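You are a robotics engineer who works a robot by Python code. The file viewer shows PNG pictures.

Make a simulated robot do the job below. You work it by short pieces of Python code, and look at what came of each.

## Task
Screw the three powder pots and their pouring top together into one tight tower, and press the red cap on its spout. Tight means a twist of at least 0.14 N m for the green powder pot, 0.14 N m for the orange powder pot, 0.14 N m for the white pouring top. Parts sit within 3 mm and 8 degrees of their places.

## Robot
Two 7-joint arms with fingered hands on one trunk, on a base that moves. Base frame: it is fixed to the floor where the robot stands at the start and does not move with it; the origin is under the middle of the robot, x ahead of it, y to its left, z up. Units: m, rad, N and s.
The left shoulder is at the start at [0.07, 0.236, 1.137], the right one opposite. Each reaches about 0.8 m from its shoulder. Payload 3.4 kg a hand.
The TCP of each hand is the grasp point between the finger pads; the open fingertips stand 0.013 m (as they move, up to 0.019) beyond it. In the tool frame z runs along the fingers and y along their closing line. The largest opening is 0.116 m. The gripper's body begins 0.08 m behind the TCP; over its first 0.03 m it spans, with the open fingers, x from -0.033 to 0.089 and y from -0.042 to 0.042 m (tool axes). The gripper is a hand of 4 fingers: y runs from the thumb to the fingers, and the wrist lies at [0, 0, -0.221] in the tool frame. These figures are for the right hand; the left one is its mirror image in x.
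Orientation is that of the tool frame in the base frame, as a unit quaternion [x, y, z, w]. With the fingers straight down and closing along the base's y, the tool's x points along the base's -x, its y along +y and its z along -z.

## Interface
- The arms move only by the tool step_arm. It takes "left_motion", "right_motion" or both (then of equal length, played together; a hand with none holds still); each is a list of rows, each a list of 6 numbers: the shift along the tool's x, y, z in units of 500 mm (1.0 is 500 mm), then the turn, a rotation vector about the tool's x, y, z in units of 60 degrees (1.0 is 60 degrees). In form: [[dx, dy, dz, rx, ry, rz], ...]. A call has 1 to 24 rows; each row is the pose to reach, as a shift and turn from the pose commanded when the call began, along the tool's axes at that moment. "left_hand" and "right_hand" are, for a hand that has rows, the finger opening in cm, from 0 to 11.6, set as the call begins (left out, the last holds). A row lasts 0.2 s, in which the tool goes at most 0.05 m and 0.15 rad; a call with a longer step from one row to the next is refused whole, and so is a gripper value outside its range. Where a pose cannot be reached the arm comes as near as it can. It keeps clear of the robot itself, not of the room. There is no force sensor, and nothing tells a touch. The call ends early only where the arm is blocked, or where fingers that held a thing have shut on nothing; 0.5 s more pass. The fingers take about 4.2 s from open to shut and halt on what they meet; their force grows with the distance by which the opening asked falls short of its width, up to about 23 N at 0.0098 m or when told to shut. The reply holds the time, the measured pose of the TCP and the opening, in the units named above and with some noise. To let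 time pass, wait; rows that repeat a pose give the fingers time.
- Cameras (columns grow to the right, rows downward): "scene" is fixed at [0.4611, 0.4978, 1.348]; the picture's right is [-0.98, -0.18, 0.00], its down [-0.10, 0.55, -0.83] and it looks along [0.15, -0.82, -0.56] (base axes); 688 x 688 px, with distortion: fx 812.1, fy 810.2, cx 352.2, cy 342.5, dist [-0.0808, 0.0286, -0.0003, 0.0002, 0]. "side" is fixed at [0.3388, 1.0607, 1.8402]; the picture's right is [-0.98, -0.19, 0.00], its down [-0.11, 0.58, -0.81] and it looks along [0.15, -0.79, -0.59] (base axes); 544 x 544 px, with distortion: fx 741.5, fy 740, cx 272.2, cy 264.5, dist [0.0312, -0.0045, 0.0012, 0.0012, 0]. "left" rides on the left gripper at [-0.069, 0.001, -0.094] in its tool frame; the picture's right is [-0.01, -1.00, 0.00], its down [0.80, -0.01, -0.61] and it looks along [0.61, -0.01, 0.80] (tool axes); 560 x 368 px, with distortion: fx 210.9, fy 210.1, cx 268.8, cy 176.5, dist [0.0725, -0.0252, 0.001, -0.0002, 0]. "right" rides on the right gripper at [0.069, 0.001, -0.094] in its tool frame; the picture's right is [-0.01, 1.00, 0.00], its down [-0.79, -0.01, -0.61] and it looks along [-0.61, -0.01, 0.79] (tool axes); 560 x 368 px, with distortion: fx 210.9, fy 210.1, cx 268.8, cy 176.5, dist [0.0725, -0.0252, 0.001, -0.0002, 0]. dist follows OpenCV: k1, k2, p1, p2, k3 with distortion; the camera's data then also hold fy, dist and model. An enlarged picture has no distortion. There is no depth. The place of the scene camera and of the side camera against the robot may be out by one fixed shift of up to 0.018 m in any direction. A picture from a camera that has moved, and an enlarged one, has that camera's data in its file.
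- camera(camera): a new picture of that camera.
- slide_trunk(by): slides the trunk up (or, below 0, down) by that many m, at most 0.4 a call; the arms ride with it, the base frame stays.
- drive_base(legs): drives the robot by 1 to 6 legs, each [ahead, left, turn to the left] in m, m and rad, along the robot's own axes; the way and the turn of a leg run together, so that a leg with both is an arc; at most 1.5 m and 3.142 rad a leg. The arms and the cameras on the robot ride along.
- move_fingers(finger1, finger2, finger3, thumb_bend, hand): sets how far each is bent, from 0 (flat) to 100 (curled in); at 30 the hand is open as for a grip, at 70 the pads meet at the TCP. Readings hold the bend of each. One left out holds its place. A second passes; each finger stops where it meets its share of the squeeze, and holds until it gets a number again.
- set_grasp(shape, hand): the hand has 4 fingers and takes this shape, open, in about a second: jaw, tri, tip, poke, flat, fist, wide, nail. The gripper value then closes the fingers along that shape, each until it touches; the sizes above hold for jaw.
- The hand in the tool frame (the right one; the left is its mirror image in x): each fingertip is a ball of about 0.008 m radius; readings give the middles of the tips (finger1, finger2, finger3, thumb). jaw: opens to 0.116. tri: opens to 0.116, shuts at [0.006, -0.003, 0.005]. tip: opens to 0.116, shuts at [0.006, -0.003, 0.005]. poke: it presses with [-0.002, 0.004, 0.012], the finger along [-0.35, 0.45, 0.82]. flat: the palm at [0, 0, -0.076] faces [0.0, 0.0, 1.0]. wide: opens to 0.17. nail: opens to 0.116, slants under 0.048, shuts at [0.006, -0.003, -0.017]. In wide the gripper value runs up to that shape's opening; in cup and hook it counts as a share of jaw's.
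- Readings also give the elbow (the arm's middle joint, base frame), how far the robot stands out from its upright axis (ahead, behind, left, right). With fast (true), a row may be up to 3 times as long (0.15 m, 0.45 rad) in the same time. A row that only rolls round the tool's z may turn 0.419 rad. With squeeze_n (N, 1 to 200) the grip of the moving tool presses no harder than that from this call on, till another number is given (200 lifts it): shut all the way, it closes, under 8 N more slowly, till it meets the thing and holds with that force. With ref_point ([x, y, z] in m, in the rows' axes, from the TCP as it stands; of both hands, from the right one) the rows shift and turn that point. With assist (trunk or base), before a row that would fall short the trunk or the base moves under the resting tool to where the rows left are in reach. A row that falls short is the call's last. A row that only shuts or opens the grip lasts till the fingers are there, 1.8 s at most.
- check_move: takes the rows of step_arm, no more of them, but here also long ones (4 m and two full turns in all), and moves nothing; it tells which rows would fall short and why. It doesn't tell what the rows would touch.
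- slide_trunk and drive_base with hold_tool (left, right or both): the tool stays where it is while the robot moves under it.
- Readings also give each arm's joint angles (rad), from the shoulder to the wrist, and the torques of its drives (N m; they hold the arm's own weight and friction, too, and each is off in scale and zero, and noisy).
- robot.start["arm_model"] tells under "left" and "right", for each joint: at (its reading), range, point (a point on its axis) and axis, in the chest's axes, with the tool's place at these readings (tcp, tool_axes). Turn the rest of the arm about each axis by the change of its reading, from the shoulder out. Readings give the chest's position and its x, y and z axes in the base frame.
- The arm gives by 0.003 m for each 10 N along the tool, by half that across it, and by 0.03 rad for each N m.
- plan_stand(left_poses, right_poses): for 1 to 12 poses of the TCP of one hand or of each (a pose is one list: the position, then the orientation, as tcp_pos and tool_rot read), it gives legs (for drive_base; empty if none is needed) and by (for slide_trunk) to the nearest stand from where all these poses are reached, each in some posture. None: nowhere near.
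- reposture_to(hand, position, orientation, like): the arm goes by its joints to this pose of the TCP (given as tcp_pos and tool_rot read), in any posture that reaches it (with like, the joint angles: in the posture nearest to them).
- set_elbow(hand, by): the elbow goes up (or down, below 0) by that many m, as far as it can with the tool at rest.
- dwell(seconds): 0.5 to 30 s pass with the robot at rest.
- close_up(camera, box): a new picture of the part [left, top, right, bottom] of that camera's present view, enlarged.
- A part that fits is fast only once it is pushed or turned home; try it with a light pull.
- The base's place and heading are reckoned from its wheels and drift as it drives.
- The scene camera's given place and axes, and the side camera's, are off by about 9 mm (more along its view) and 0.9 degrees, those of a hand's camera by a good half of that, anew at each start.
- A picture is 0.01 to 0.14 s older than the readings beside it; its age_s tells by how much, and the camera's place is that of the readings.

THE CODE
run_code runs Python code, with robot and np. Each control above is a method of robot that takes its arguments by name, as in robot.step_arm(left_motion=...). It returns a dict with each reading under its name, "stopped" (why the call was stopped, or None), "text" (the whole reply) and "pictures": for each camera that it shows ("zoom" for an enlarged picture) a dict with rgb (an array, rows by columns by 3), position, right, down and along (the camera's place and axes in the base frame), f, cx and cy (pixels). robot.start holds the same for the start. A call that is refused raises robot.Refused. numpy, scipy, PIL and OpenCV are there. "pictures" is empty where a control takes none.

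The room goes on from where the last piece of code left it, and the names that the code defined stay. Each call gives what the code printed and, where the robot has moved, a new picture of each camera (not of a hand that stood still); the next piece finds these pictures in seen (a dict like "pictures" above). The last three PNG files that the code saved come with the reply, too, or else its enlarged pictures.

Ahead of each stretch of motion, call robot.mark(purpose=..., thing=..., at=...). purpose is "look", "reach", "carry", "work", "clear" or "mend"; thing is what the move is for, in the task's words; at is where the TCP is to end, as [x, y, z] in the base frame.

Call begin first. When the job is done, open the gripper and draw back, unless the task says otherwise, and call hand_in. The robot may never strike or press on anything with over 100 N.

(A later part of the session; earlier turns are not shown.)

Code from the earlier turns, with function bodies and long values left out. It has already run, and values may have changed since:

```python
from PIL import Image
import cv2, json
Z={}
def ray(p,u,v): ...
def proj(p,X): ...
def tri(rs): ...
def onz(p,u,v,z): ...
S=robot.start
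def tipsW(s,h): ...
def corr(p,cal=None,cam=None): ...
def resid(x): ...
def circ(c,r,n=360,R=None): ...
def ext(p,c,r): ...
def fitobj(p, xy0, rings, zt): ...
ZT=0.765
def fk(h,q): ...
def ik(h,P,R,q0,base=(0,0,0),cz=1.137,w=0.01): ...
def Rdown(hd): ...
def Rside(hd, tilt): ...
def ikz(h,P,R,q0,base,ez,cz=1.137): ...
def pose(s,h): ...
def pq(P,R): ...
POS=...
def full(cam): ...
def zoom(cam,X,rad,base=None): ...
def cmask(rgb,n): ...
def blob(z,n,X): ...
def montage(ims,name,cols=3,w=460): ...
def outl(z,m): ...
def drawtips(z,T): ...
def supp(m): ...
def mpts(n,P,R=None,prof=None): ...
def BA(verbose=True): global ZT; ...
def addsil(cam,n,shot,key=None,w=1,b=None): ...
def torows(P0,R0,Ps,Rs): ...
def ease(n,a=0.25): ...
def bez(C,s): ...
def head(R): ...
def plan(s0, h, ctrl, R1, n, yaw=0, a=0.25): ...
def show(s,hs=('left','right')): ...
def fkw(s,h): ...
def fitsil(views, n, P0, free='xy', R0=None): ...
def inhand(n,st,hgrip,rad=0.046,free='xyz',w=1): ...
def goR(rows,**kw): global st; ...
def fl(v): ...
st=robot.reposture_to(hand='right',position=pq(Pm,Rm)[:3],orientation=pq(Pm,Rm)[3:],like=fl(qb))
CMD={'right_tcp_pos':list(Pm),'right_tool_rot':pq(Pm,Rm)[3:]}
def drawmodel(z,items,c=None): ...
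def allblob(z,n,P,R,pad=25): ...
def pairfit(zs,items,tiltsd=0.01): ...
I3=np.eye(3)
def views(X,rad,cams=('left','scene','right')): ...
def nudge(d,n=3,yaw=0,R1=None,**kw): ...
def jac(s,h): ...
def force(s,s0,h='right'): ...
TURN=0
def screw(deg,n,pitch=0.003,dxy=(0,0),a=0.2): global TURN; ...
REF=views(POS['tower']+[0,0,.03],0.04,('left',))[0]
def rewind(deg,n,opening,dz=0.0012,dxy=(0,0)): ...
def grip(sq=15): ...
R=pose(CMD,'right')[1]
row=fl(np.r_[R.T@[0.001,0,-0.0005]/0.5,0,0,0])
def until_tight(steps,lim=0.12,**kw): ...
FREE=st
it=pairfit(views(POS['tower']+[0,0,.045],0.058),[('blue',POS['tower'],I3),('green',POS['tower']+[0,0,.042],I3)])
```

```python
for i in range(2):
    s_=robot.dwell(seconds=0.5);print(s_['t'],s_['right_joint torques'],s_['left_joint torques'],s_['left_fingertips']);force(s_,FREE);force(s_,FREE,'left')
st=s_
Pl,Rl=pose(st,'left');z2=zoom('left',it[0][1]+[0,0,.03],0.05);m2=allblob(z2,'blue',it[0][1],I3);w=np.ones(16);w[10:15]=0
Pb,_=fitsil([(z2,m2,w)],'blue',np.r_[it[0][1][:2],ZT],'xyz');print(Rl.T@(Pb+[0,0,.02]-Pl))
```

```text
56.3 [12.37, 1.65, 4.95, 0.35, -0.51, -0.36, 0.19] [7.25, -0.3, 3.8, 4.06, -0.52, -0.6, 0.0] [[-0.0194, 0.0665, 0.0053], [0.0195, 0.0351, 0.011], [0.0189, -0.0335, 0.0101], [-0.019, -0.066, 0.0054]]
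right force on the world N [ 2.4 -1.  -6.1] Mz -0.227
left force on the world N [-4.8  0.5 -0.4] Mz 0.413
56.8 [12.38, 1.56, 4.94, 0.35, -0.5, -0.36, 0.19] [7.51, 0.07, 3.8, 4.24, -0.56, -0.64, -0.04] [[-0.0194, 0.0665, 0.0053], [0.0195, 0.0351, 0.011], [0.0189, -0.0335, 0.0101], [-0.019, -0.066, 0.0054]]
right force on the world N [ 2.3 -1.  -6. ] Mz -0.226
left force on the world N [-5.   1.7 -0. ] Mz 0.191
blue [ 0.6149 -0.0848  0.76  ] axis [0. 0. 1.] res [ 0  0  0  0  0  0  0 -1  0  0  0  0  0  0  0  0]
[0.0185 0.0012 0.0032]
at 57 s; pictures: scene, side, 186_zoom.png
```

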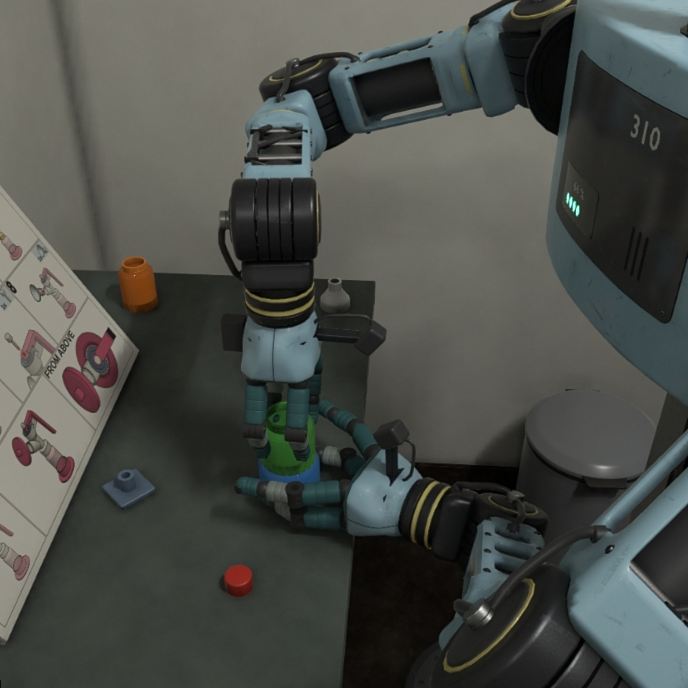

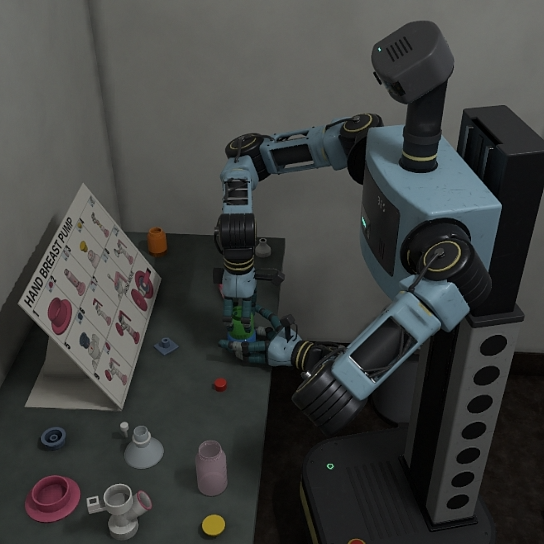

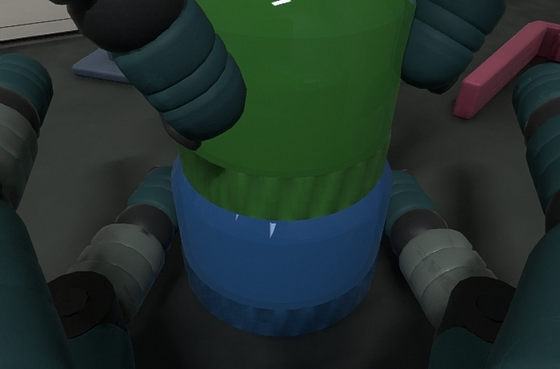

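```python
zb=zoom('left',np.r_[it[0][1][:2],ZT]+[-0.02,0.007,.03],0.025)
screw(15,2,pitch=0);show(st)
za=zoom('left',np.r_[it[0][1][:2],ZT]+[-0.02,0.007,.03],0.025)
Pl,Rl=pose(st,'left');z2=zoom('left',it[0][1]+[0,0,.03],0.05);m2=allblob(z2,'blue',it[0][1],I3)
Pb,_=fitsil([(z2,m2,w)],'blue',np.r_[it[0][1][:2],ZT],'xyz');print(Rl.T@(Pb+[0,0,.02]-Pl))
def br(z,g=0.6): return np.clip((z['rgb']/255.)**g*255,0,255).astype(np.uint8)
montage([br(zb),br(za)],'m2.png',2,800)
```

```text
cmd [ 0.6165 -0.088   0.8353] meas-cmd mm [-0.1  0.9  0.6] rot deg [0.   0.   0.52] stopped None
TURN 760 q7 0.414 tau7 0.16 z 0.8359 w 0.0365
right force on the world N [ 0.5 -0.5 -1.8] Mz -0.194
left force on the world N [-1.3  0.9 -0.2] Mz 0.187
t 57.7 stopped None chest [0.2455, -0.1511, 1.1374]
left [ 0.6113 -0.0857  0.7977] z [ 0.9334 -0.356  -0.045 ] head 166.0 w 0.1172 bend [30.0, 50.0, 51.0, 30.0]
  q [1.019, 0.354, -2.271, 1.876, -1.035, -1.265, -2.592] tau [8.57, 0.2, 4.84, 3.53, -0.49, -0.74, 0.02] elbow [0.3928, 0.2419, 0.9841]
  tips [[-0.0194, 0.0665, 0.0053], [0.0195, 0.0351, 0.011], [0.0189, -0.0335, 0.0101], [-0.019, -0.066, 0.0054]]
right [ 0.6164 -0.0871  0.8359] z [ 0.  0. -1.] head 168.5 w 0.0365 bend [59.0, 58.0, 59.0, 57.0]
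  q [1.154, 0.628, -1.414, 2.07, 1.227, -1.646, 0.414] tau [13.34, 0.3, 5.82, 1.25, -0.13, -0.16, 0.16] elbow [0.649, -0.3908, 1.0436]
  tips [[0.0195, 0.0246, 0.0044], [-0.0191, 0.0244, 0.0045], [-0.0197, -0.025, 0.0039], [0.0184, -0.0243, 0.0045]]
["right joints allow a turn about the tool's z of: [2.793, -3.491]"]
blue [ 0.6165 -0.0865  0.7596] axis [0. 0. 1.] res [ 0  0  0  0  1  0  0 -1  0  1  0  0  0  0  0  0]
[0.0179 0.0012 0.0059]
at 58 s; pictures: scene, right, side, m2.png
```

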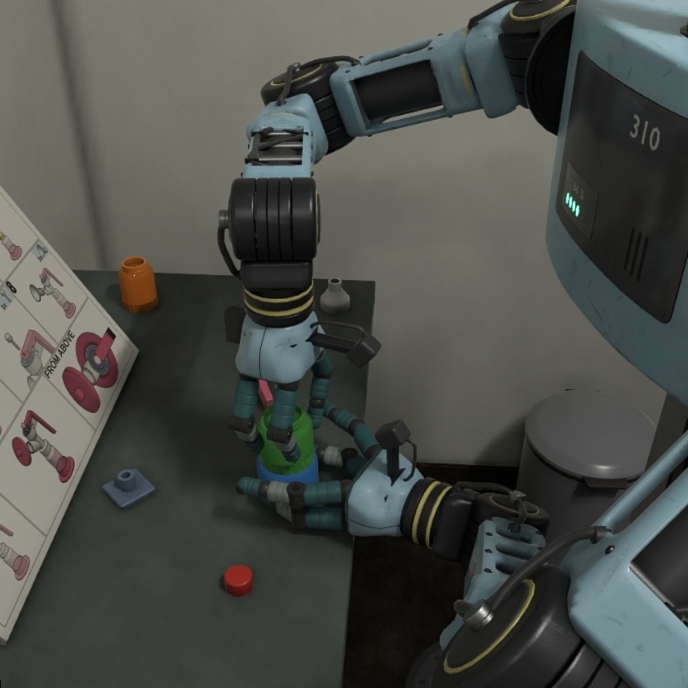

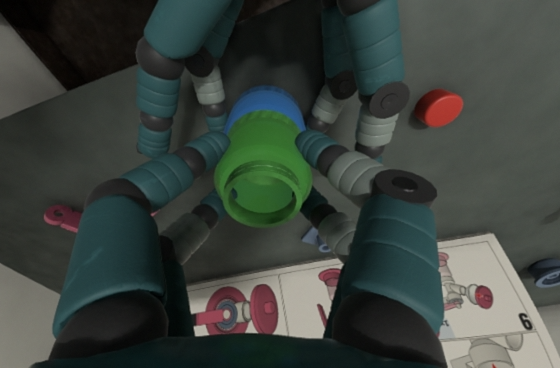

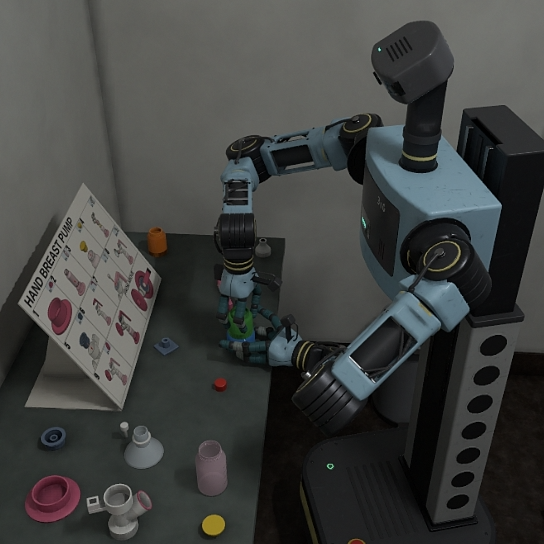

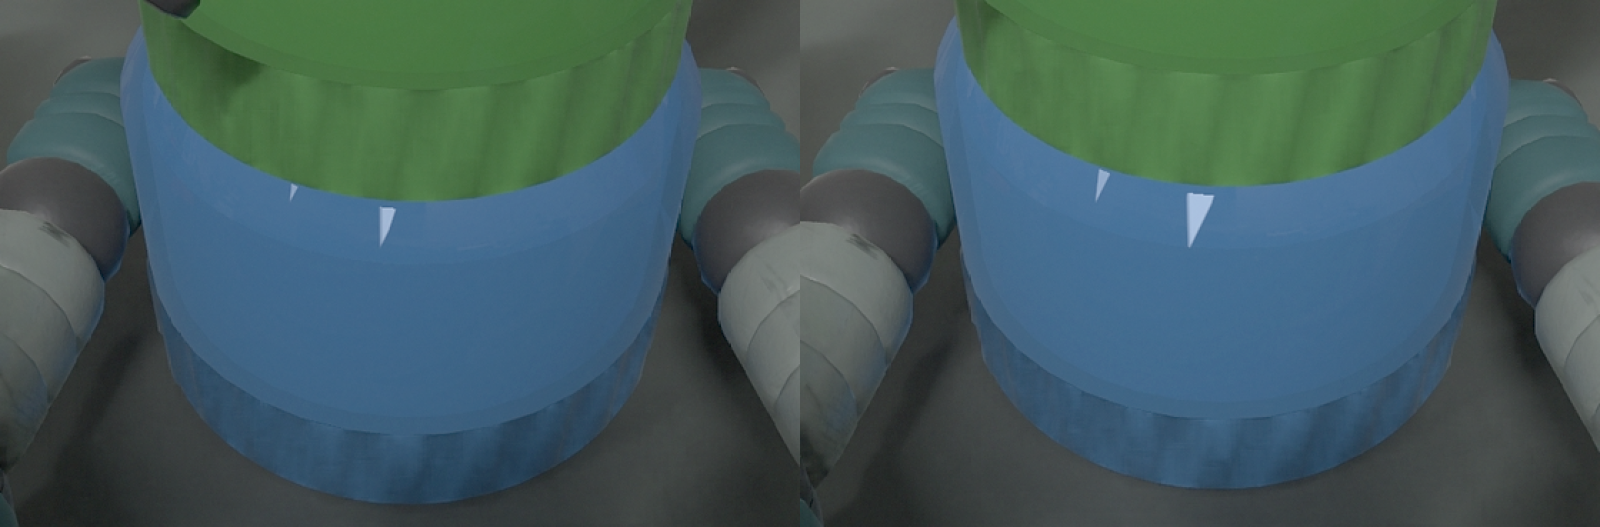

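```python
def unwrap(z,P,r_,h0,h1,a0=95,a1=225,n=780,m=70):
    a=np.radians(np.linspace(a0,a1,n));hh=np.linspace(h1,h0,m);A,H=np.meshgrid(a,hh)
    X=np.stack([P[0]+r_*np.cos(A),P[1]+r_*np.sin(A),P[2]+H],-1).reshape(-1,3);uv=proj(corr(z),X).reshape(m,n,2).astype(np.float32)
    g=cv2.remap(z['rgb'].astype(np.float32).sum(2),uv[...,0],uv[...,1],cv2.INTER_LINEAR);g=np.log(g+5);g=g-cv2.GaussianBlur(g,(0,0),sigmaX=50,sigmaY=0.5);return g
def vis(g): return np.clip(128+g*700,0,255).astype(np.uint8)
P_ref=np.array([0.6168,-0.0872,0.7595]);P_b=np.array([0.6149,-0.0848,0.76]);P_a=Pb
U=[unwrap(z,P,0.0299,0.0007,0.0113) for z,P in [(REF,P_ref),(zb,P_b),(za,P_a)]]+[unwrap(z,P,0.0265,0.0423,0.0528) for z,P in [(zb,P_b),(za,P_a)]]
Image.fromarray(cv2.resize(np.concatenate([np.r_[vis(g),np.zeros((4,780),np.uint8)] for g in U]),None,fx=2,fy=2)).save('u.png')
def xc(g1,g2):
    f=lambda g:(lambda h:h-h.mean(0))(cv2.GaussianBlur(g,(0,0),2)-cv2.GaussianBlur(g,(0,0),10))
    a,b=f(g1),f(g2);out=[]
    for s in range(-300,301):
        x,y=(a[:,s:],b[:,:780-s]) if s>=0 else (a[:,:s],b[:,-s:]);out.append(np.corrcoef(x.ravel(),y.ravel())[0,1])
    out=np.array(out);pk=[i for i in range(1,600) if out[i]>out[i-1] and out[i]>out[i+1]];pk.sort(key=lambda i:-out[i]);return [((i-300)/6,round(out[i],2)) for i in pk[:4]]
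print(xc(U[0],U[1]));print(xc(U[1],U[2]));print(xc(U[3],U[4]))
```

```text
[(-6.333333333333333, np.float64(0.09)), (8.666666666666666, np.float64(0.09)), (-35.666666666666664, np.float64(0.07)), (22.666666666666668, np.float64(0.03))]
[(0.0, np.float64(0.58)), (-15.333333333333334, np.float64(0.41)), (15.0, np.float64(0.39)), (30.666666666666668, np.float64(0.36))]
[(-5.166666666666667, np.float64(0.48)), (5.5, np.float64(0.36)), (28.666666666666668, np.float64(0.16)), (48.333333333333336, np.float64(0.03))]
at 58 s; pictures: u.png
```

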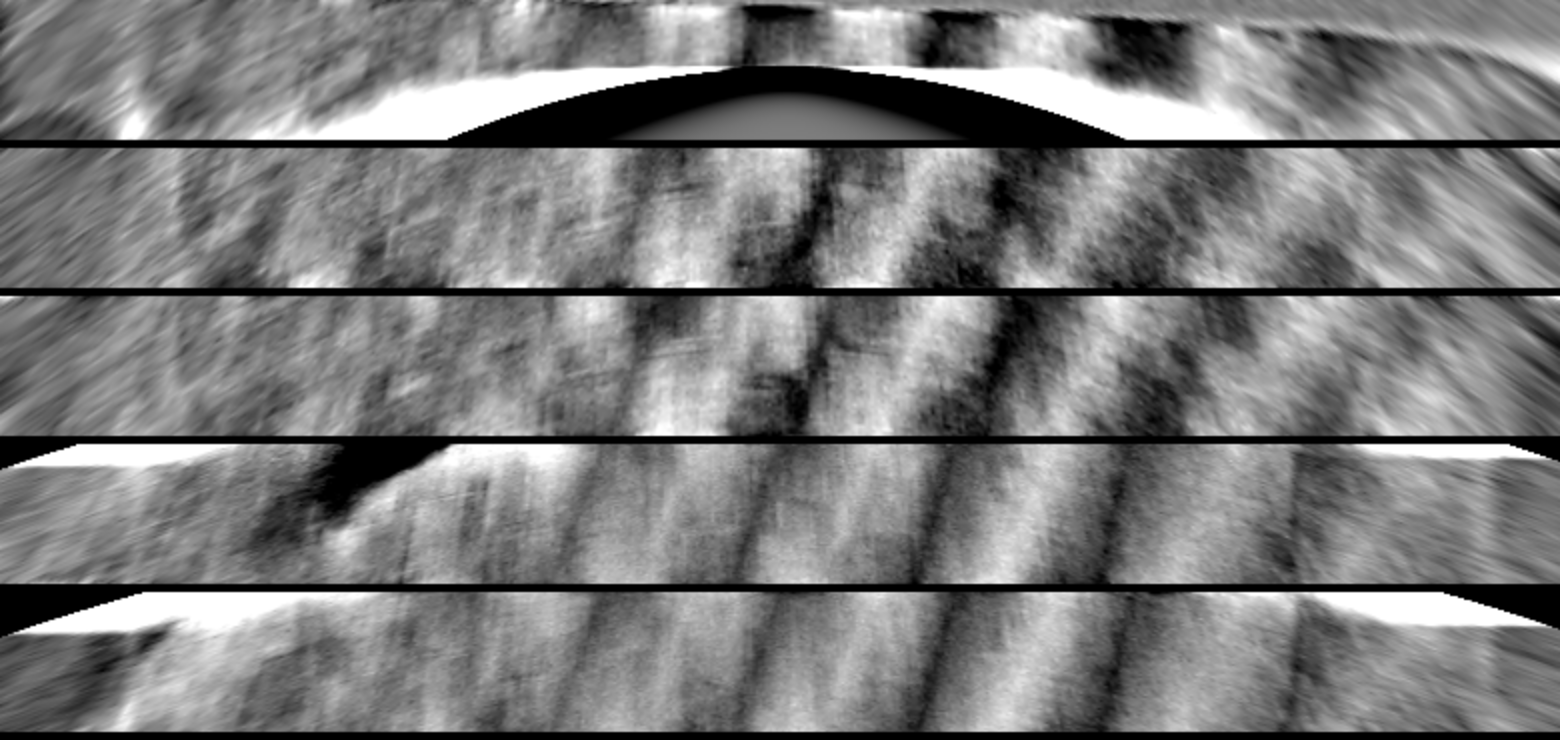

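```python
import os,glob
fs=sorted(glob.glob('*.png'));print(fs[-45:])
V=views(POS['tower']+[0,0,.045],0.058)
zs=[f for f in fs if 'zoom' in f and int(f[:3])<186][-4:];print(zs)
old=[np.array(Image.open(f).convert('RGB')) for f in zs]
montage([br({'rgb':old[0][:200,130:430]}),br({'rgb':V[0]['rgb'][:200,130:430]}),br({'rgb':old[2][169:,130:430]}),br({'rgb':V[2]['rgb'][169:,130:430]}),br({'rgb':old[1][:400]}),br({'rgb':V[1]['rgb'][:400]})],'m2.png',2,800)
```

```text
['hand.png', 'm1.png', 'm2.png', 'm3.png', 'u.png']
[]
Traceback (most recent call last):
  File "code40", line 7, in <module>
    montage([br({'rgb':old[0][:200,130:430]}),br({'rgb':V[0]['rgb'][:200,130:430]}),br({'rgb':old[2][169:,130:430]}),br({'rgb':V[2]['rgb'][169:,130:430]}),br({'rgb':old[1][:400]}),br({'rgb':V[1]['rgb'][:400]})],'m2.png',2,800)
                       ~~~^^^
IndexError: list index out of range
at 58 s; pictures: 197_zoom.png, 199_zoom.png, 201_zoom.png
```

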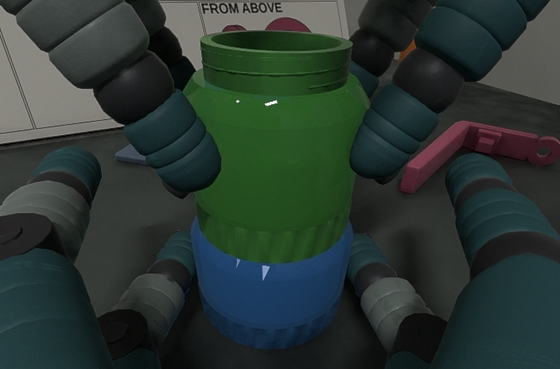

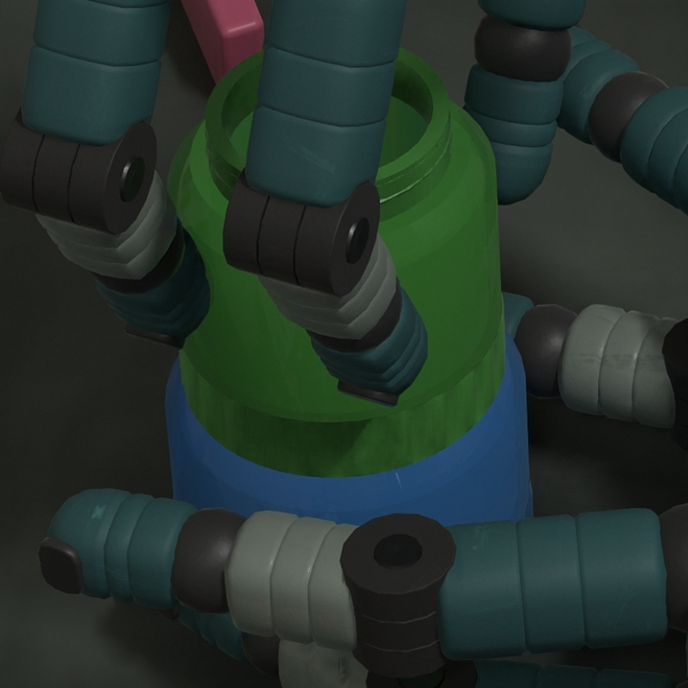

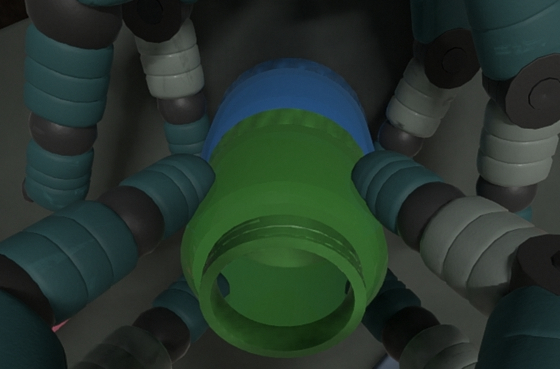

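```python
def bluepos():
    z2=zoom('left',POS['tower']+[0,0,.03],0.05);m2=allblob(z2,'blue',POS['tower'],I3);w=np.ones(16);w[10:15]=0
    Pb,_=fitsil([(z2,m2,w)],'blue',POS['tower'],'xyz');Pl,Rl=pose(st,'left');print('blue in left tool',Rl.T@(Pb+[0,0,.02]-Pl));return Pb
def ribs():
    Pb=bluepos();z=zoom('left',POS['tower']+[-0.022,0.008,.03],0.025)
    u=[unwrap(z,Pb,0.0299,0.0007,0.0113),unwrap(z,Pb,0.0265,0.0423,0.0528)];a=np.radians(np.linspace(95,225,780));w=np.zeros(780);w[290:650]=np.hanning(360)
    ph=[(np.degrees(np.angle((g[20:55].mean(0)*w*np.exp(1j*24*a)).sum()))/24)%15 for g in u];print('rib phase (deg mod 15) blue, green',np.round(ph,1));return z
z0=ribs()
goR([[0,0,0.002/0.5,0,0,2/60],[0,0,0.0025/0.5,0,0,7/60]]);TURN+=7;show(st);force(st,FREE);force(st,FREE,'left')
z1=ribs();montage([br(z0),br(z1)],'m2.png',2,800)
```

```text
blue [ 0.6164 -0.0865  0.7595] axis [0. 0. 1.] res [-1  0  1  0  0  0  0 -1  0  1  0  0  0  0  0  0]
blue in left tool [0.0179 0.0012 0.0059]
rib phase (deg mod 15) blue, green [5.1 0.6]
cmd [ 0.6165 -0.088   0.8328] meas-cmd mm [-0.3 -0.5  2.2] rot deg [ 0.21 -0.15  0.7 ] stopped None
t 58.8 stopped None chest [0.2452, -0.1514, 1.1375]
left [ 0.6109 -0.0858  0.7975] z [ 0.9339 -0.3544 -0.0466] head 164.4 w 0.1172 bend [30.0, 50.0, 51.0, 30.0]
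  q [1.021, 0.354, -2.272, 1.876, -1.037, -1.262, -2.59] tau [9.2, 0.28, 5.45, 3.59, -0.6, -0.81, 0.05] elbow [0.3919, 0.2431, 0.983]
  tips [[-0.0194, 0.0665, 0.0053], [0.0195, 0.0351, 0.011], [0.0189, -0.0335, 0.0101], [-0.019, -0.066, 0.0054]]
right [ 0.6162 -0.0885  0.835 ] z [ 0.0026  0.0036 -1.    ] head 161.7 w 0.0366 bend [59.0, 58.0, 59.0, 57.0]
  q [1.141, 0.627, -1.401, 2.068, 1.218, -1.653, 0.527] tau [10.11, 0.12, 4.23, 0.72, 0.09, 0.11, 0.32] elbow [0.6464, -0.3916, 1.0421]
  tips [[0.0195, 0.0246, 0.0044], [-0.0191, 0.0244, 0.0045], [-0.0197, -0.025, 0.0039], [0.0184, -0.0243, 0.0045]]
["right joints allow a turn about the tool's z of: [2.618, -3.491]"]
right force on the world N [-0.8  0.6 -9.5] Mz -0.355
left force on the world N [-0.   0.8  0.3] Mz 0.112
blue [ 0.6185 -0.0877  0.7605] axis [0. 0. 1.] res [-1  0  0  0  1  0  0 -1 -1  1  0  0  0  0  0  0]
blue in left tool [0.0166 0.001  0.0086]
rib phase (deg mod 15) blue, green [14.8 10.3]
at 59 s; pictures: scene, right, side, m2.png
```

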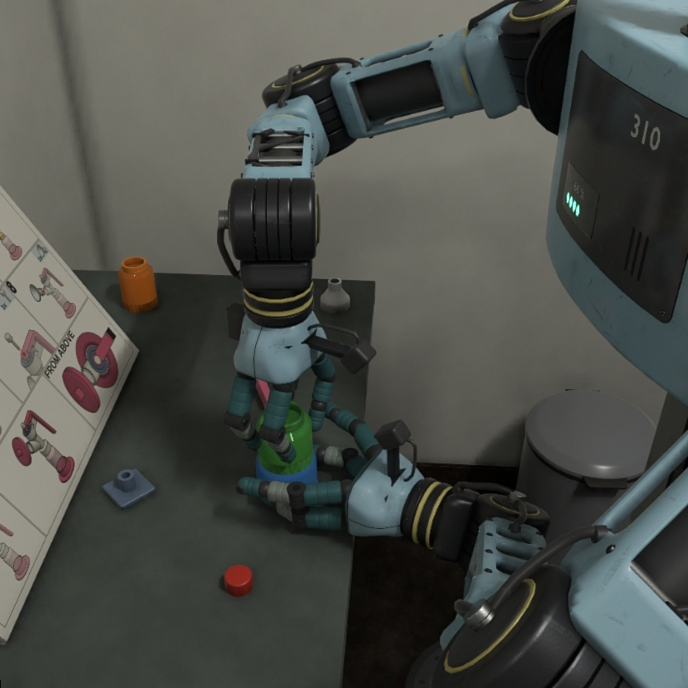

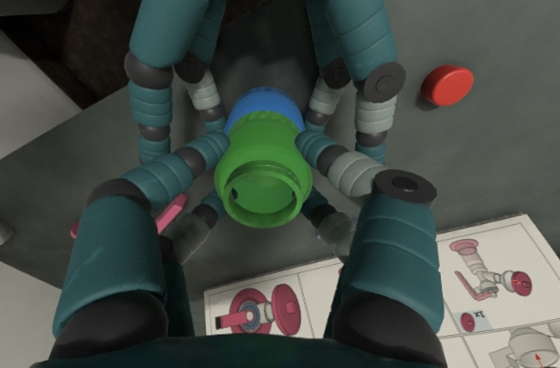

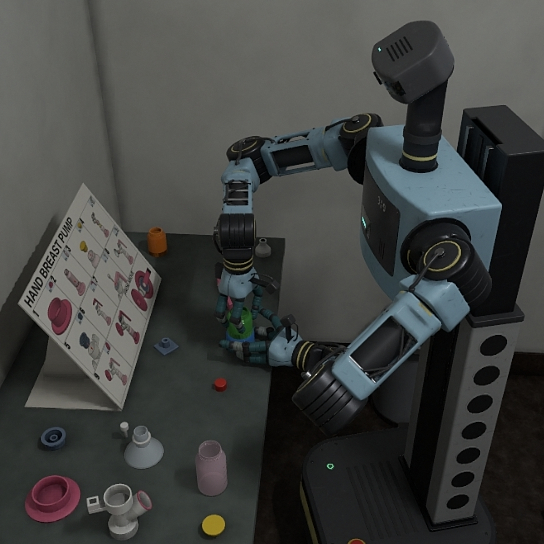

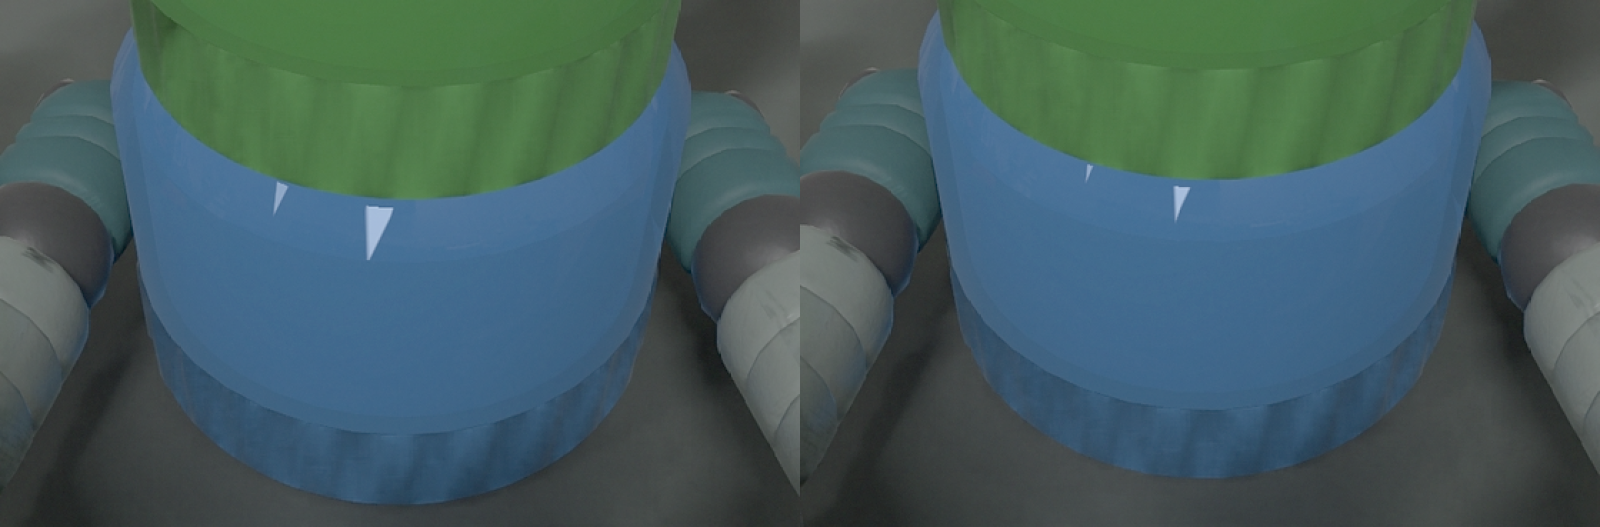

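```python
P0=pose(CMD,'right')[0];Po=POS['orange']+[0,0,0.045]
up=P0+[0,0,0.05]
r1=[[0.]*6]+plan(CMD,'right',[P0+[0,0,0.16],P0+[0.02,-0.02,0.06],Po+[-0.02,0.02,0.08],Po+[0,0,0.15],Po],None,17,yaw=85,a=0.2)
print(np.round(P0+np.array(r1)[:,:3]*0.5@pose(CMD,'right')[1].T,3))
r1[0]=[0,0,0,0,0,0]
c=robot.check_move(right_motion=r1);print(c['text'])
```

```text
right max step 0.037 m 0.102 rad
[[ 0.616 -0.088  0.833]
 [ 0.617 -0.088  0.844]
 [ 0.617 -0.089  0.866]
 [ 0.623 -0.094  0.898]
 [ 0.644 -0.117  0.917]
 [ 0.669 -0.144  0.919]
 [ 0.695 -0.171  0.918]
 [ 0.72  -0.199  0.915]
 [ 0.746 -0.226  0.912]
 [ 0.771 -0.253  0.91 ]
 [ 0.797 -0.28   0.907]
 [ 0.822 -0.308  0.905]
 [ 0.847 -0.335  0.901]
 [ 0.872 -0.362  0.893]
 [ 0.892 -0.382  0.87 ]
 [ 0.898 -0.388  0.838]
 [ 0.898 -0.389  0.816]
 [ 0.898 -0.389  0.805]]
every row is in reach
right fingertips at the last pose, as now bent (base frame): [[0.868, -0.396, 0.801], [0.883, -0.362, 0.801], [0.929, -0.382, 0.801], [0.913, -0.415, 0.801]]
at 59 s; pictures: scene, side
```

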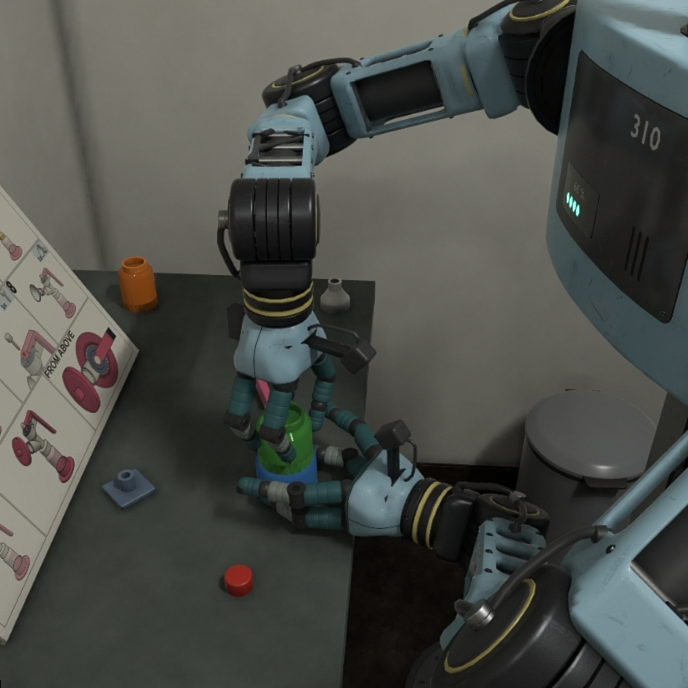

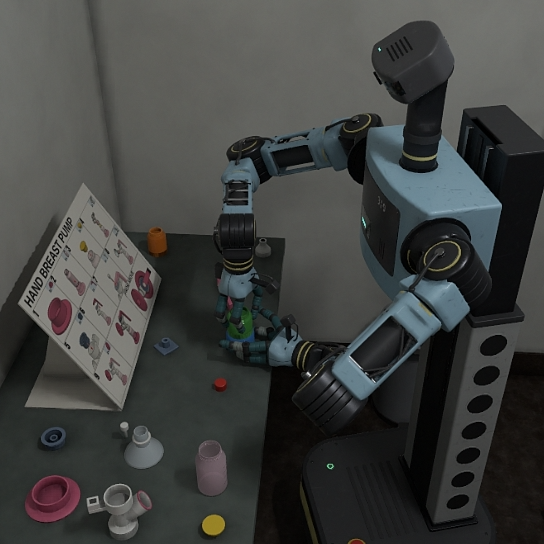

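```python
robot.mark(purpose='clear',thing='green powder pot',at=fl(P0))
goR([[0.]*6],right_hand=6.0);print(st['right_gripper_width'])
assert st['right_gripper_width']>0.055
robot.mark(purpose='reach',thing='orange powder pot',at=fl(Po))
goR(r1[1:]);show(st)
off,z,m=inhand('orange',st,0.045,rad=0.05)
it=pairfit(views(POS['tower']+[0,0,.045],0.062,('left','scene')),[('blue',POS['tower'],I3),('green',POS['tower']+[0,0,.0415],I3)],0.03)
print('offset mm',(it[1][1]-it[0][1]-it[0][2][:,2]*.0487)*1000);ribs()
montage([outl(z,m),zoom('scene',POS['orange']+[0,0,.03],0.05)['rgb']],'m2.png',2,600)
```

```text
cmd [ 0.6165 -0.088   0.8328] meas-cmd mm [-0.1 -0.5  0.7] rot deg [ 0.11 -0.02 -0.11] stopped None
0.0595
cmd [ 0.8983 -0.3892  0.805 ] meas-cmd mm [-0.8  1.7  0.4] rot deg [ 0.03  0.16 -0.08] stopped None
t 64.6 stopped None chest [0.247, -0.1515, 1.1368]
left [ 0.6115 -0.0861  0.7975] z [ 0.9369 -0.3464 -0.0481] head 164.8 w 0.1172 bend [30.0, 50.0, 51.0, 30.0]
  q [1.016, 0.354, -2.269, 1.878, -1.031, -1.272, -2.597] tau [8.76, -0.57, 5.04, 3.65, -0.68, -0.6, -0.03] elbow [0.3926, 0.2409, 0.9809]
  tips [[-0.0194, 0.0665, 0.0053], [0.0195, 0.0351, 0.011], [0.0194, -0.0353, 0.0103], [-0.019, -0.066, 0.0054]]
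right [ 0.8975 -0.3875  0.8054] z [-0.0028  0.0006 -1.    ] head -114.1 w 0.0599 bend [49.0, 49.0, 49.0, 48.0]
  q [1.131, 1.058, -1.251, 1.173, 1.403, -1.428, -2.246] tau [14.92, 2.68, 6.08, 0.87, -0.01, -0.03, 0.01] elbow [0.618, -0.5006, 1.0789]
  tips [[0.019, 0.0382, 0.0042], [-0.0191, 0.0389, 0.003], [-0.0187, -0.0375, 0.0039], [0.0185, -0.0374, 0.004]]
["right joints allow a turn about the tool's z of: [5.236, -0.698]"]
orange [ 0.8985 -0.3896  0.7595] axis [ 0.0028 -0.0006  1.    ] res [-1 -2  0  0  1  0  0 -1  1 -1  0  0  0  0  1  1]
in tool [ 0.0015 -0.0018  0.0459] axis [-0.  0. -1.]
orange [ 0.8986 -0.3897  0.7599] axis [-0.0075 -0.0086  0.9999] res [ 0 -1  0  0  0  0 -1 -1  1  0  0  0  0 -1  0  0]
in tool (tilt free) [ 0.0015 -0.002   0.0455] axis [ 0.0115  0.0061 -0.9999]
blue [ 0.6182 -0.0874  0.7599] axis [ 0.0053 -0.0038  1.    ]
green [ 0.6186 -0.0878  0.8013] axis [-0.0032  0.0011  1.    ]
   left blue [-1  0  0  0  0  0  0  0  0  1 12 29 52 31 14  1]
   left green [-1  1  1  0  0  0  0  0  1  3  4  1  0 -1  0  1]
   scene blue [  0  15  42  82 136 106  60  22  -1   0  17  59  92  42   6  -1]
   scene green [ 0  0  0 -1  0 -1  0  1 -1 -2  0 -1  0 -1  0 -2]
offset mm [ 0.1314 -0.2111 -7.2782]
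blue [ 0.6185 -0.0884  0.7592] axis [0. 0. 1.] res [0 0 0 0 0 0 0 0 0 0 0 0 0 0 0 0]
blue in left tool [0.0179 0.0003 0.0082]
rib phase (deg mod 15) blue, green [ 3. 13.]
at 65 s; pictures: scene, right, side, m1.png, m2.png
```

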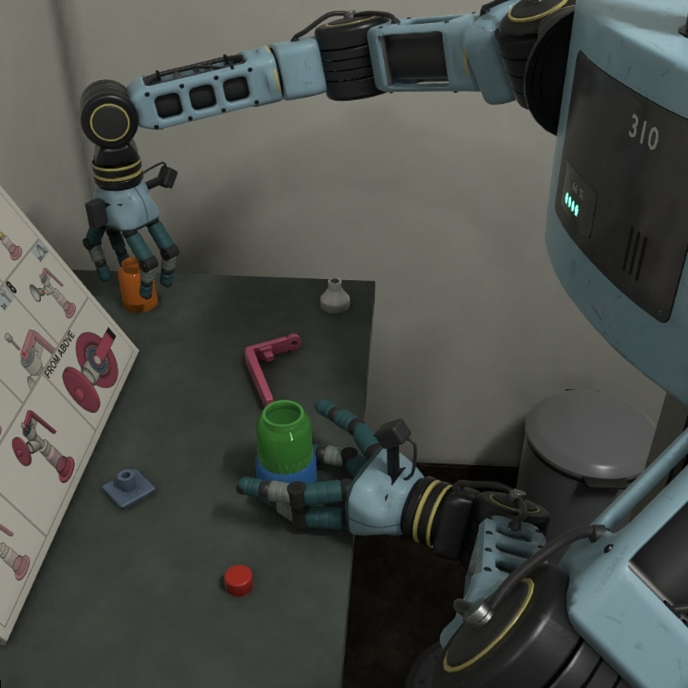

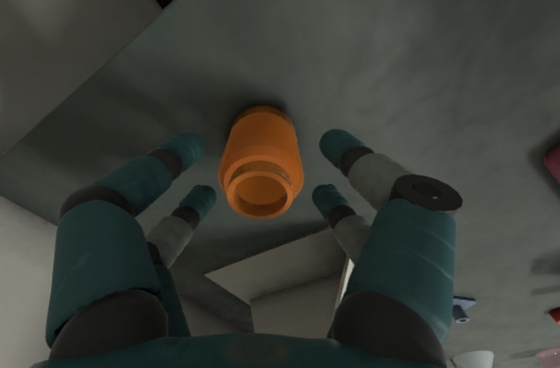

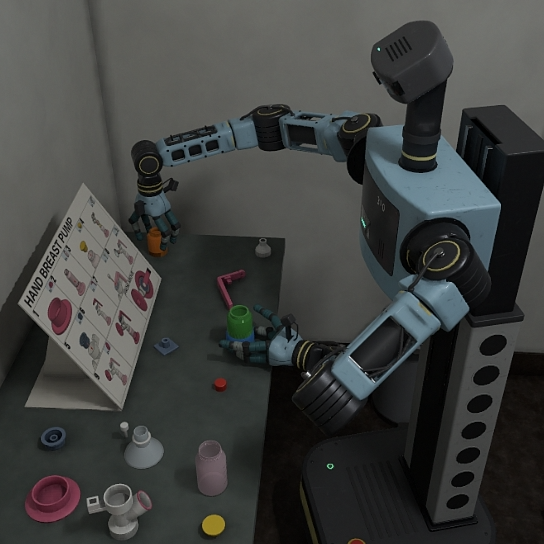

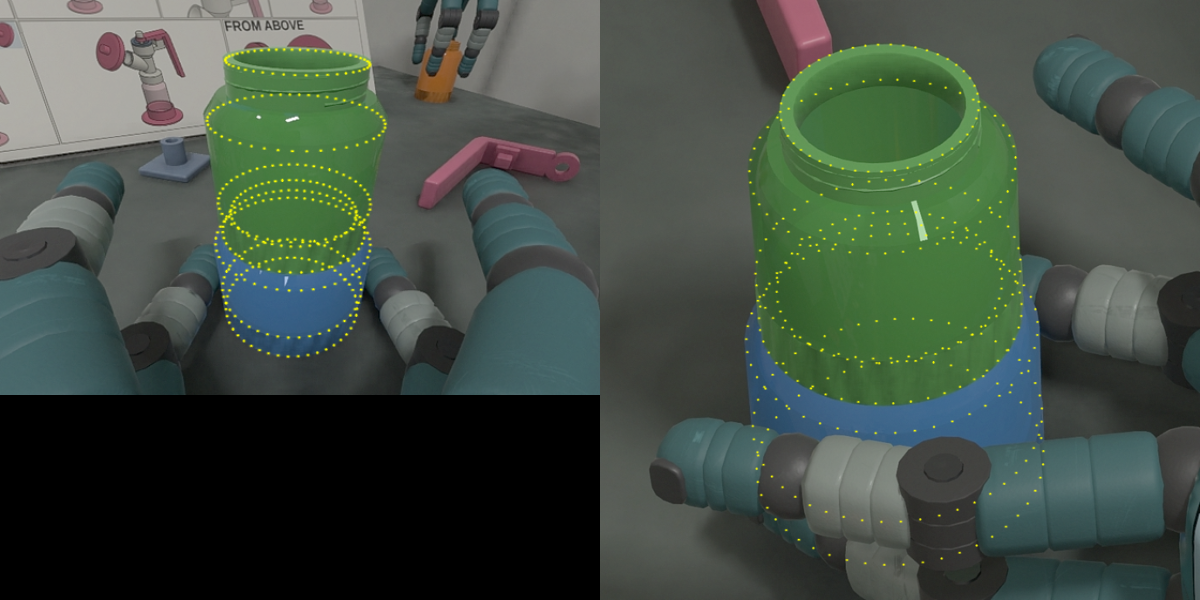

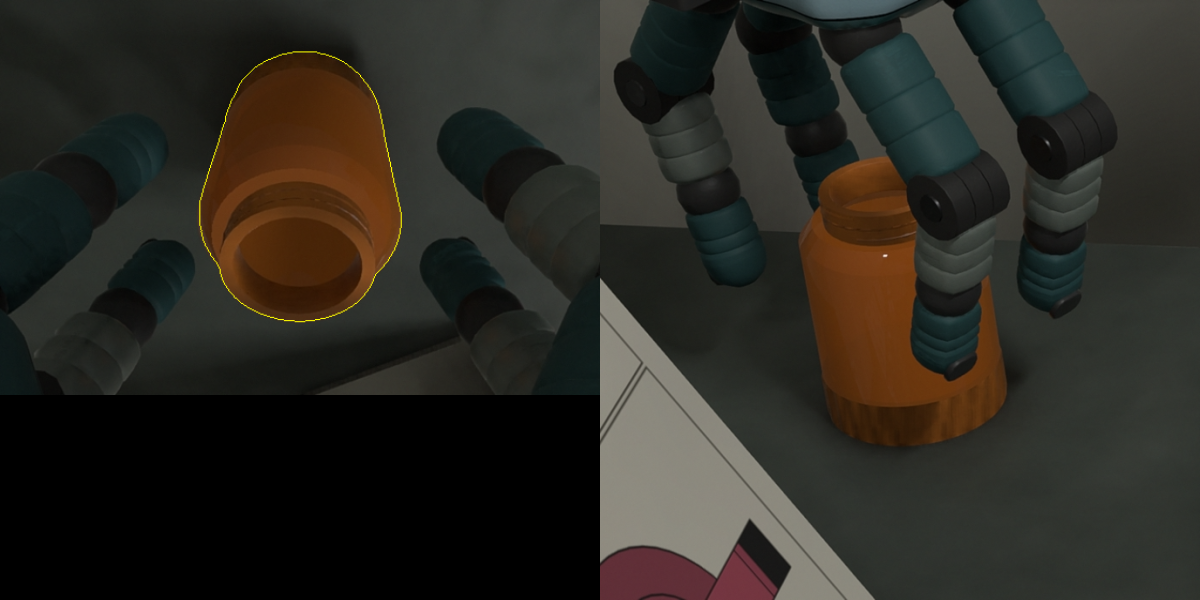

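```python
POS['tower']=np.array([0.6185,-0.0878,ZT])
robot.mark(purpose='reach',thing='orange powder pot',at=fl(Po))
goR([[0.001/0.5,-0.001/0.5,0,0,0,0]]*5,right_hand=0,squeeze_n=17);show(st,['right'])
off,z,m=inhand('orange',st,0.045,rad=0.05)
robot.mark(purpose='reach',thing='green powder pot (hold it with the left hand)',at=fl(pose(st,'left')[0]))
st=robot.move_fingers(finger1=68,thumb_bend=68,hand='left');show(st)
it=pairfit(views(POS['tower']+[0,0,.045],0.062,('left','scene')),[('blue',POS['tower'],I3),('green',POS['tower']+[0,0,.0415],I3)],0.03)
montage([outl(z,m),zoom('scene',POS['orange']+[0,0,.03],0.05)['rgb']],'m2.png',2,600)
```

```text
cmd [ 0.8988 -0.3905  0.805 ] meas-cmd mm [0.2 1.7 0.4] rot deg [ 0.03  0.16 -0.08] stopped None
t 66.2 stopped None chest [0.247, -0.1515, 1.1368]
right [ 0.899  -0.3888  0.8054] z [-0.0028  0.0006 -1.    ] head -114.1 w 0.0303 bend [59.0, 60.0, 61.0, 59.0]
  q [1.131, 1.058, -1.25, 1.168, 1.405, -1.428, -2.251] tau [14.52, 2.89, 5.83, 0.74, 0.05, -0.07, -0.01] elbow [0.618, -0.5006, 1.0789]
  tips [[0.0197, 0.0244, 0.0052], [-0.019, 0.0228, 0.0051], [-0.0188, -0.0213, 0.0046], [0.0181, -0.0233, 0.0034]]
["right joints allow a turn about the tool's z of: [5.236, -0.698]"]
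orange [ 0.8977 -0.3911  0.7596] axis [ 0.0028 -0.0006  1.    ] res [-1 -2  0  0  1  0  0 -1  0 -1  0 -1  0  1  1  1]
in tool [0.0026 0.0001 0.0458] axis [-0.  0. -1.]
orange [ 0.8979 -0.3913  0.7605] axis [-0.0138 -0.0164  0.9998] res [ 1 -2  0  0  1  0 -1 -1  1  0  0 -1  0  0  0  0]
in tool (tilt free) [ 0.0027 -0.0001  0.0449] axis [ 0.0212  0.0087 -0.9997]
t 67.7 stopped None chest [0.2465, -0.1518, 1.1368]
left [ 0.6103 -0.0858  0.7988] z [ 0.9359 -0.3492 -0.0472] head 161.2 w 0.0471 bend [47.0, 46.0, 54.0, 64.0]
  q [1.016, 0.354, -2.267, 1.88, -1.03, -1.272, -2.601] tau [8.0, 0.31, 4.35, 2.48, 0.09, -0.45, -0.02] elbow [0.3934, 0.2404, 0.9806]
  tips [[-0.0195, 0.0398, 0.0094], [0.0186, 0.0409, 0.011], [0.0189, -0.0291, 0.0093], [-0.0191, -0.0223, 0.0077]]
right [ 0.8988 -0.3889  0.8052] z [-0.0028  0.0006 -1.    ] head -114.1 w 0.0302 bend [61.0, 62.0, 62.0, 59.0]
  q [1.131, 1.058, -1.251, 1.166, 1.405, -1.426, -2.251] tau [14.59, 2.78, 6.13, 0.7, -0.01, 0.01, -0.01] elbow [0.618, -0.5006, 1.0789]
  tips [[0.0192, 0.0208, 0.0035], [-0.0194, 0.02, 0.0035], [-0.0188, -0.019, 0.0031], [0.0186, -0.0215, 0.0027]]
blue [ 0.6194 -0.0837  0.7603] axis [0.0191 0.0305 0.9994]
green [ 0.6204 -0.082   0.801 ] axis [0.0028 0.056  0.9984]
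   left blue [ 1  0  0  0  0  0  0  0 -2  1 17 36 50 28 12  1]
   left green [ 0  1  1 -1  0  0  1  1  9 12  7  0 -1  0  0  0]
   scene blue [ -1  13   1   3  35  60  23   0  -1  29  77 142  96  47  12  -2]
   scene green [ 2  0 -2 -1 26 66 32  8 -1 -2  0  3  2  2  1 -1]
at 68 s; pictures: scene, right, left, side, m1.png, m2.png
```

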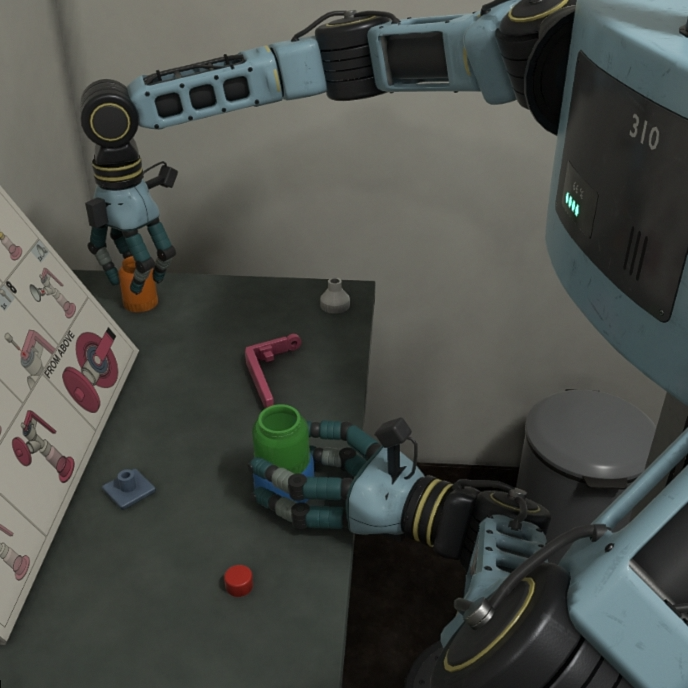

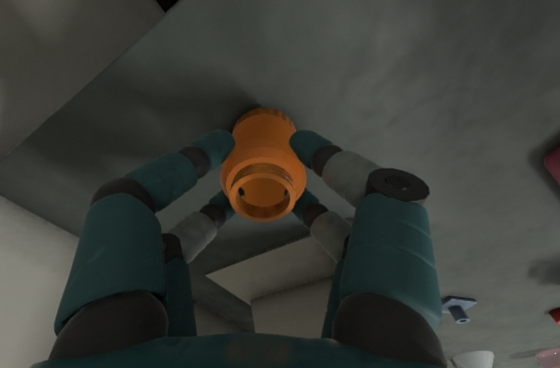

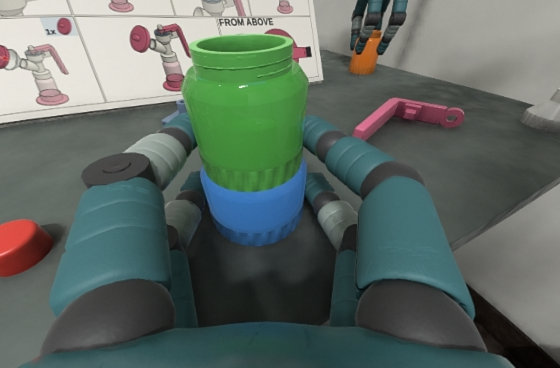

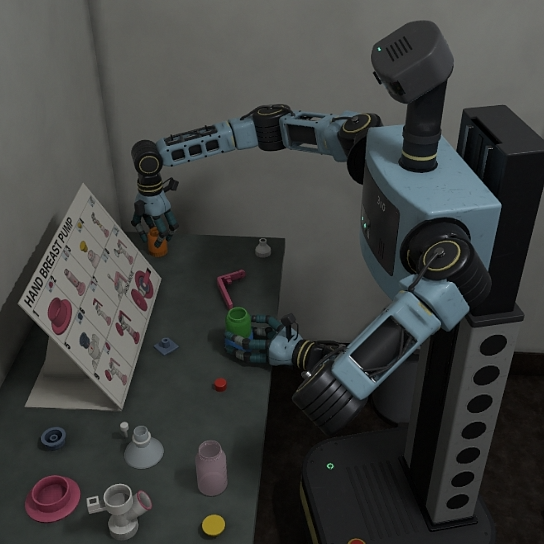

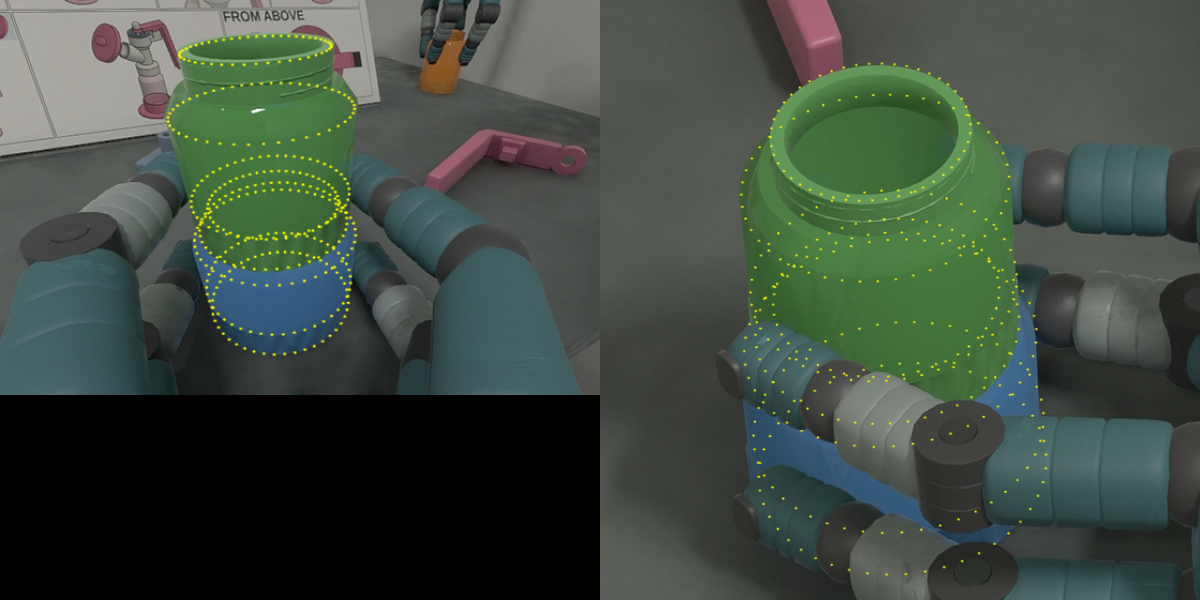

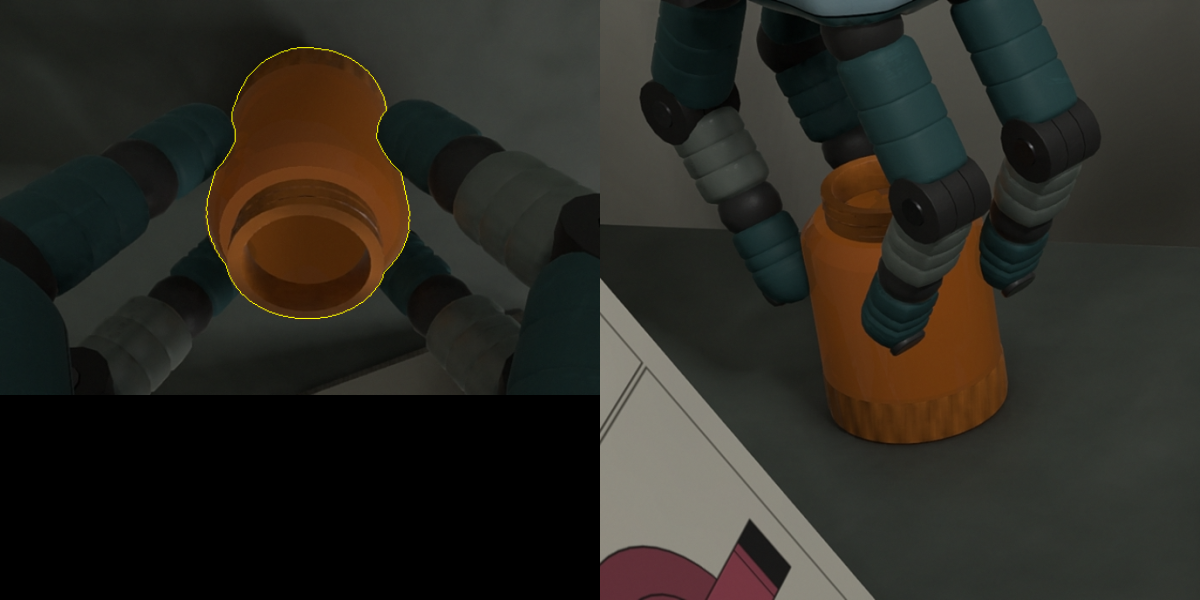

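```python
def drawbox(z,P,R,lo,hi):
    im=br(z,0.6).copy();c=corr(z);import itertools
    C=np.array(list(itertools.product(*zip(lo,hi))));uv=proj(c,C@R.T+P)
    for i in range(8):
        for j in range(i):
            if (C[i]!=C[j]).sum()==1: cv2.line(im,tuple(uv[i].astype(int)),tuple(uv[j].astype(int)),(255,255,0),1)
    return im
P,R=pose(st,'right');Pl,Rl=pose(st,'left')
lo,hi=np.array([-0.054,-0.011,-0.122]),np.array([-0.033,0.011,-0.088])
a=drawbox(Z['f3'],*pose(S,'right'),lo,hi);b=drawbox(zoom('scene',P+R@[-.04,0,-.1],0.04),P,R,lo,hi)
zl=zoom('scene',Pl+Rl@[.04,0,-.1],0.06);c=drawbox(zl,Pl,Rl,lo*[-1,1,1],hi*[-1,1,1])
montage([a,b,c],'m1.png',3,600)
e1=onz(corr(Z['0scene']),342,687,ZT);e2=onz(corr(Z['0scene']),375,282,ZT);print(e1,e2)
nrm=np.cross(e1-e2,[0,0,1]);nrm/=np.linalg.norm(nrm)
print('box corner to edge',(Pl+Rl@[0.045,0.011,-0.088]-e1)@nrm,Pl+Rl@[0.054,0.011,-0.088],nrm)
print(Rl.T@(it[0][1]-Pl))
```

```text
[0.5223 0.1251 0.76  ] [ 0.592  -0.5032  0.76  ]
box corner to edge -0.011218690792961627 [ 0.5294 -0.0439  0.749 ] [ 0.9939  0.1102 -0.    ]
[0.0381 0.0052 0.0096]
at 68 s; pictures: m1.png
```

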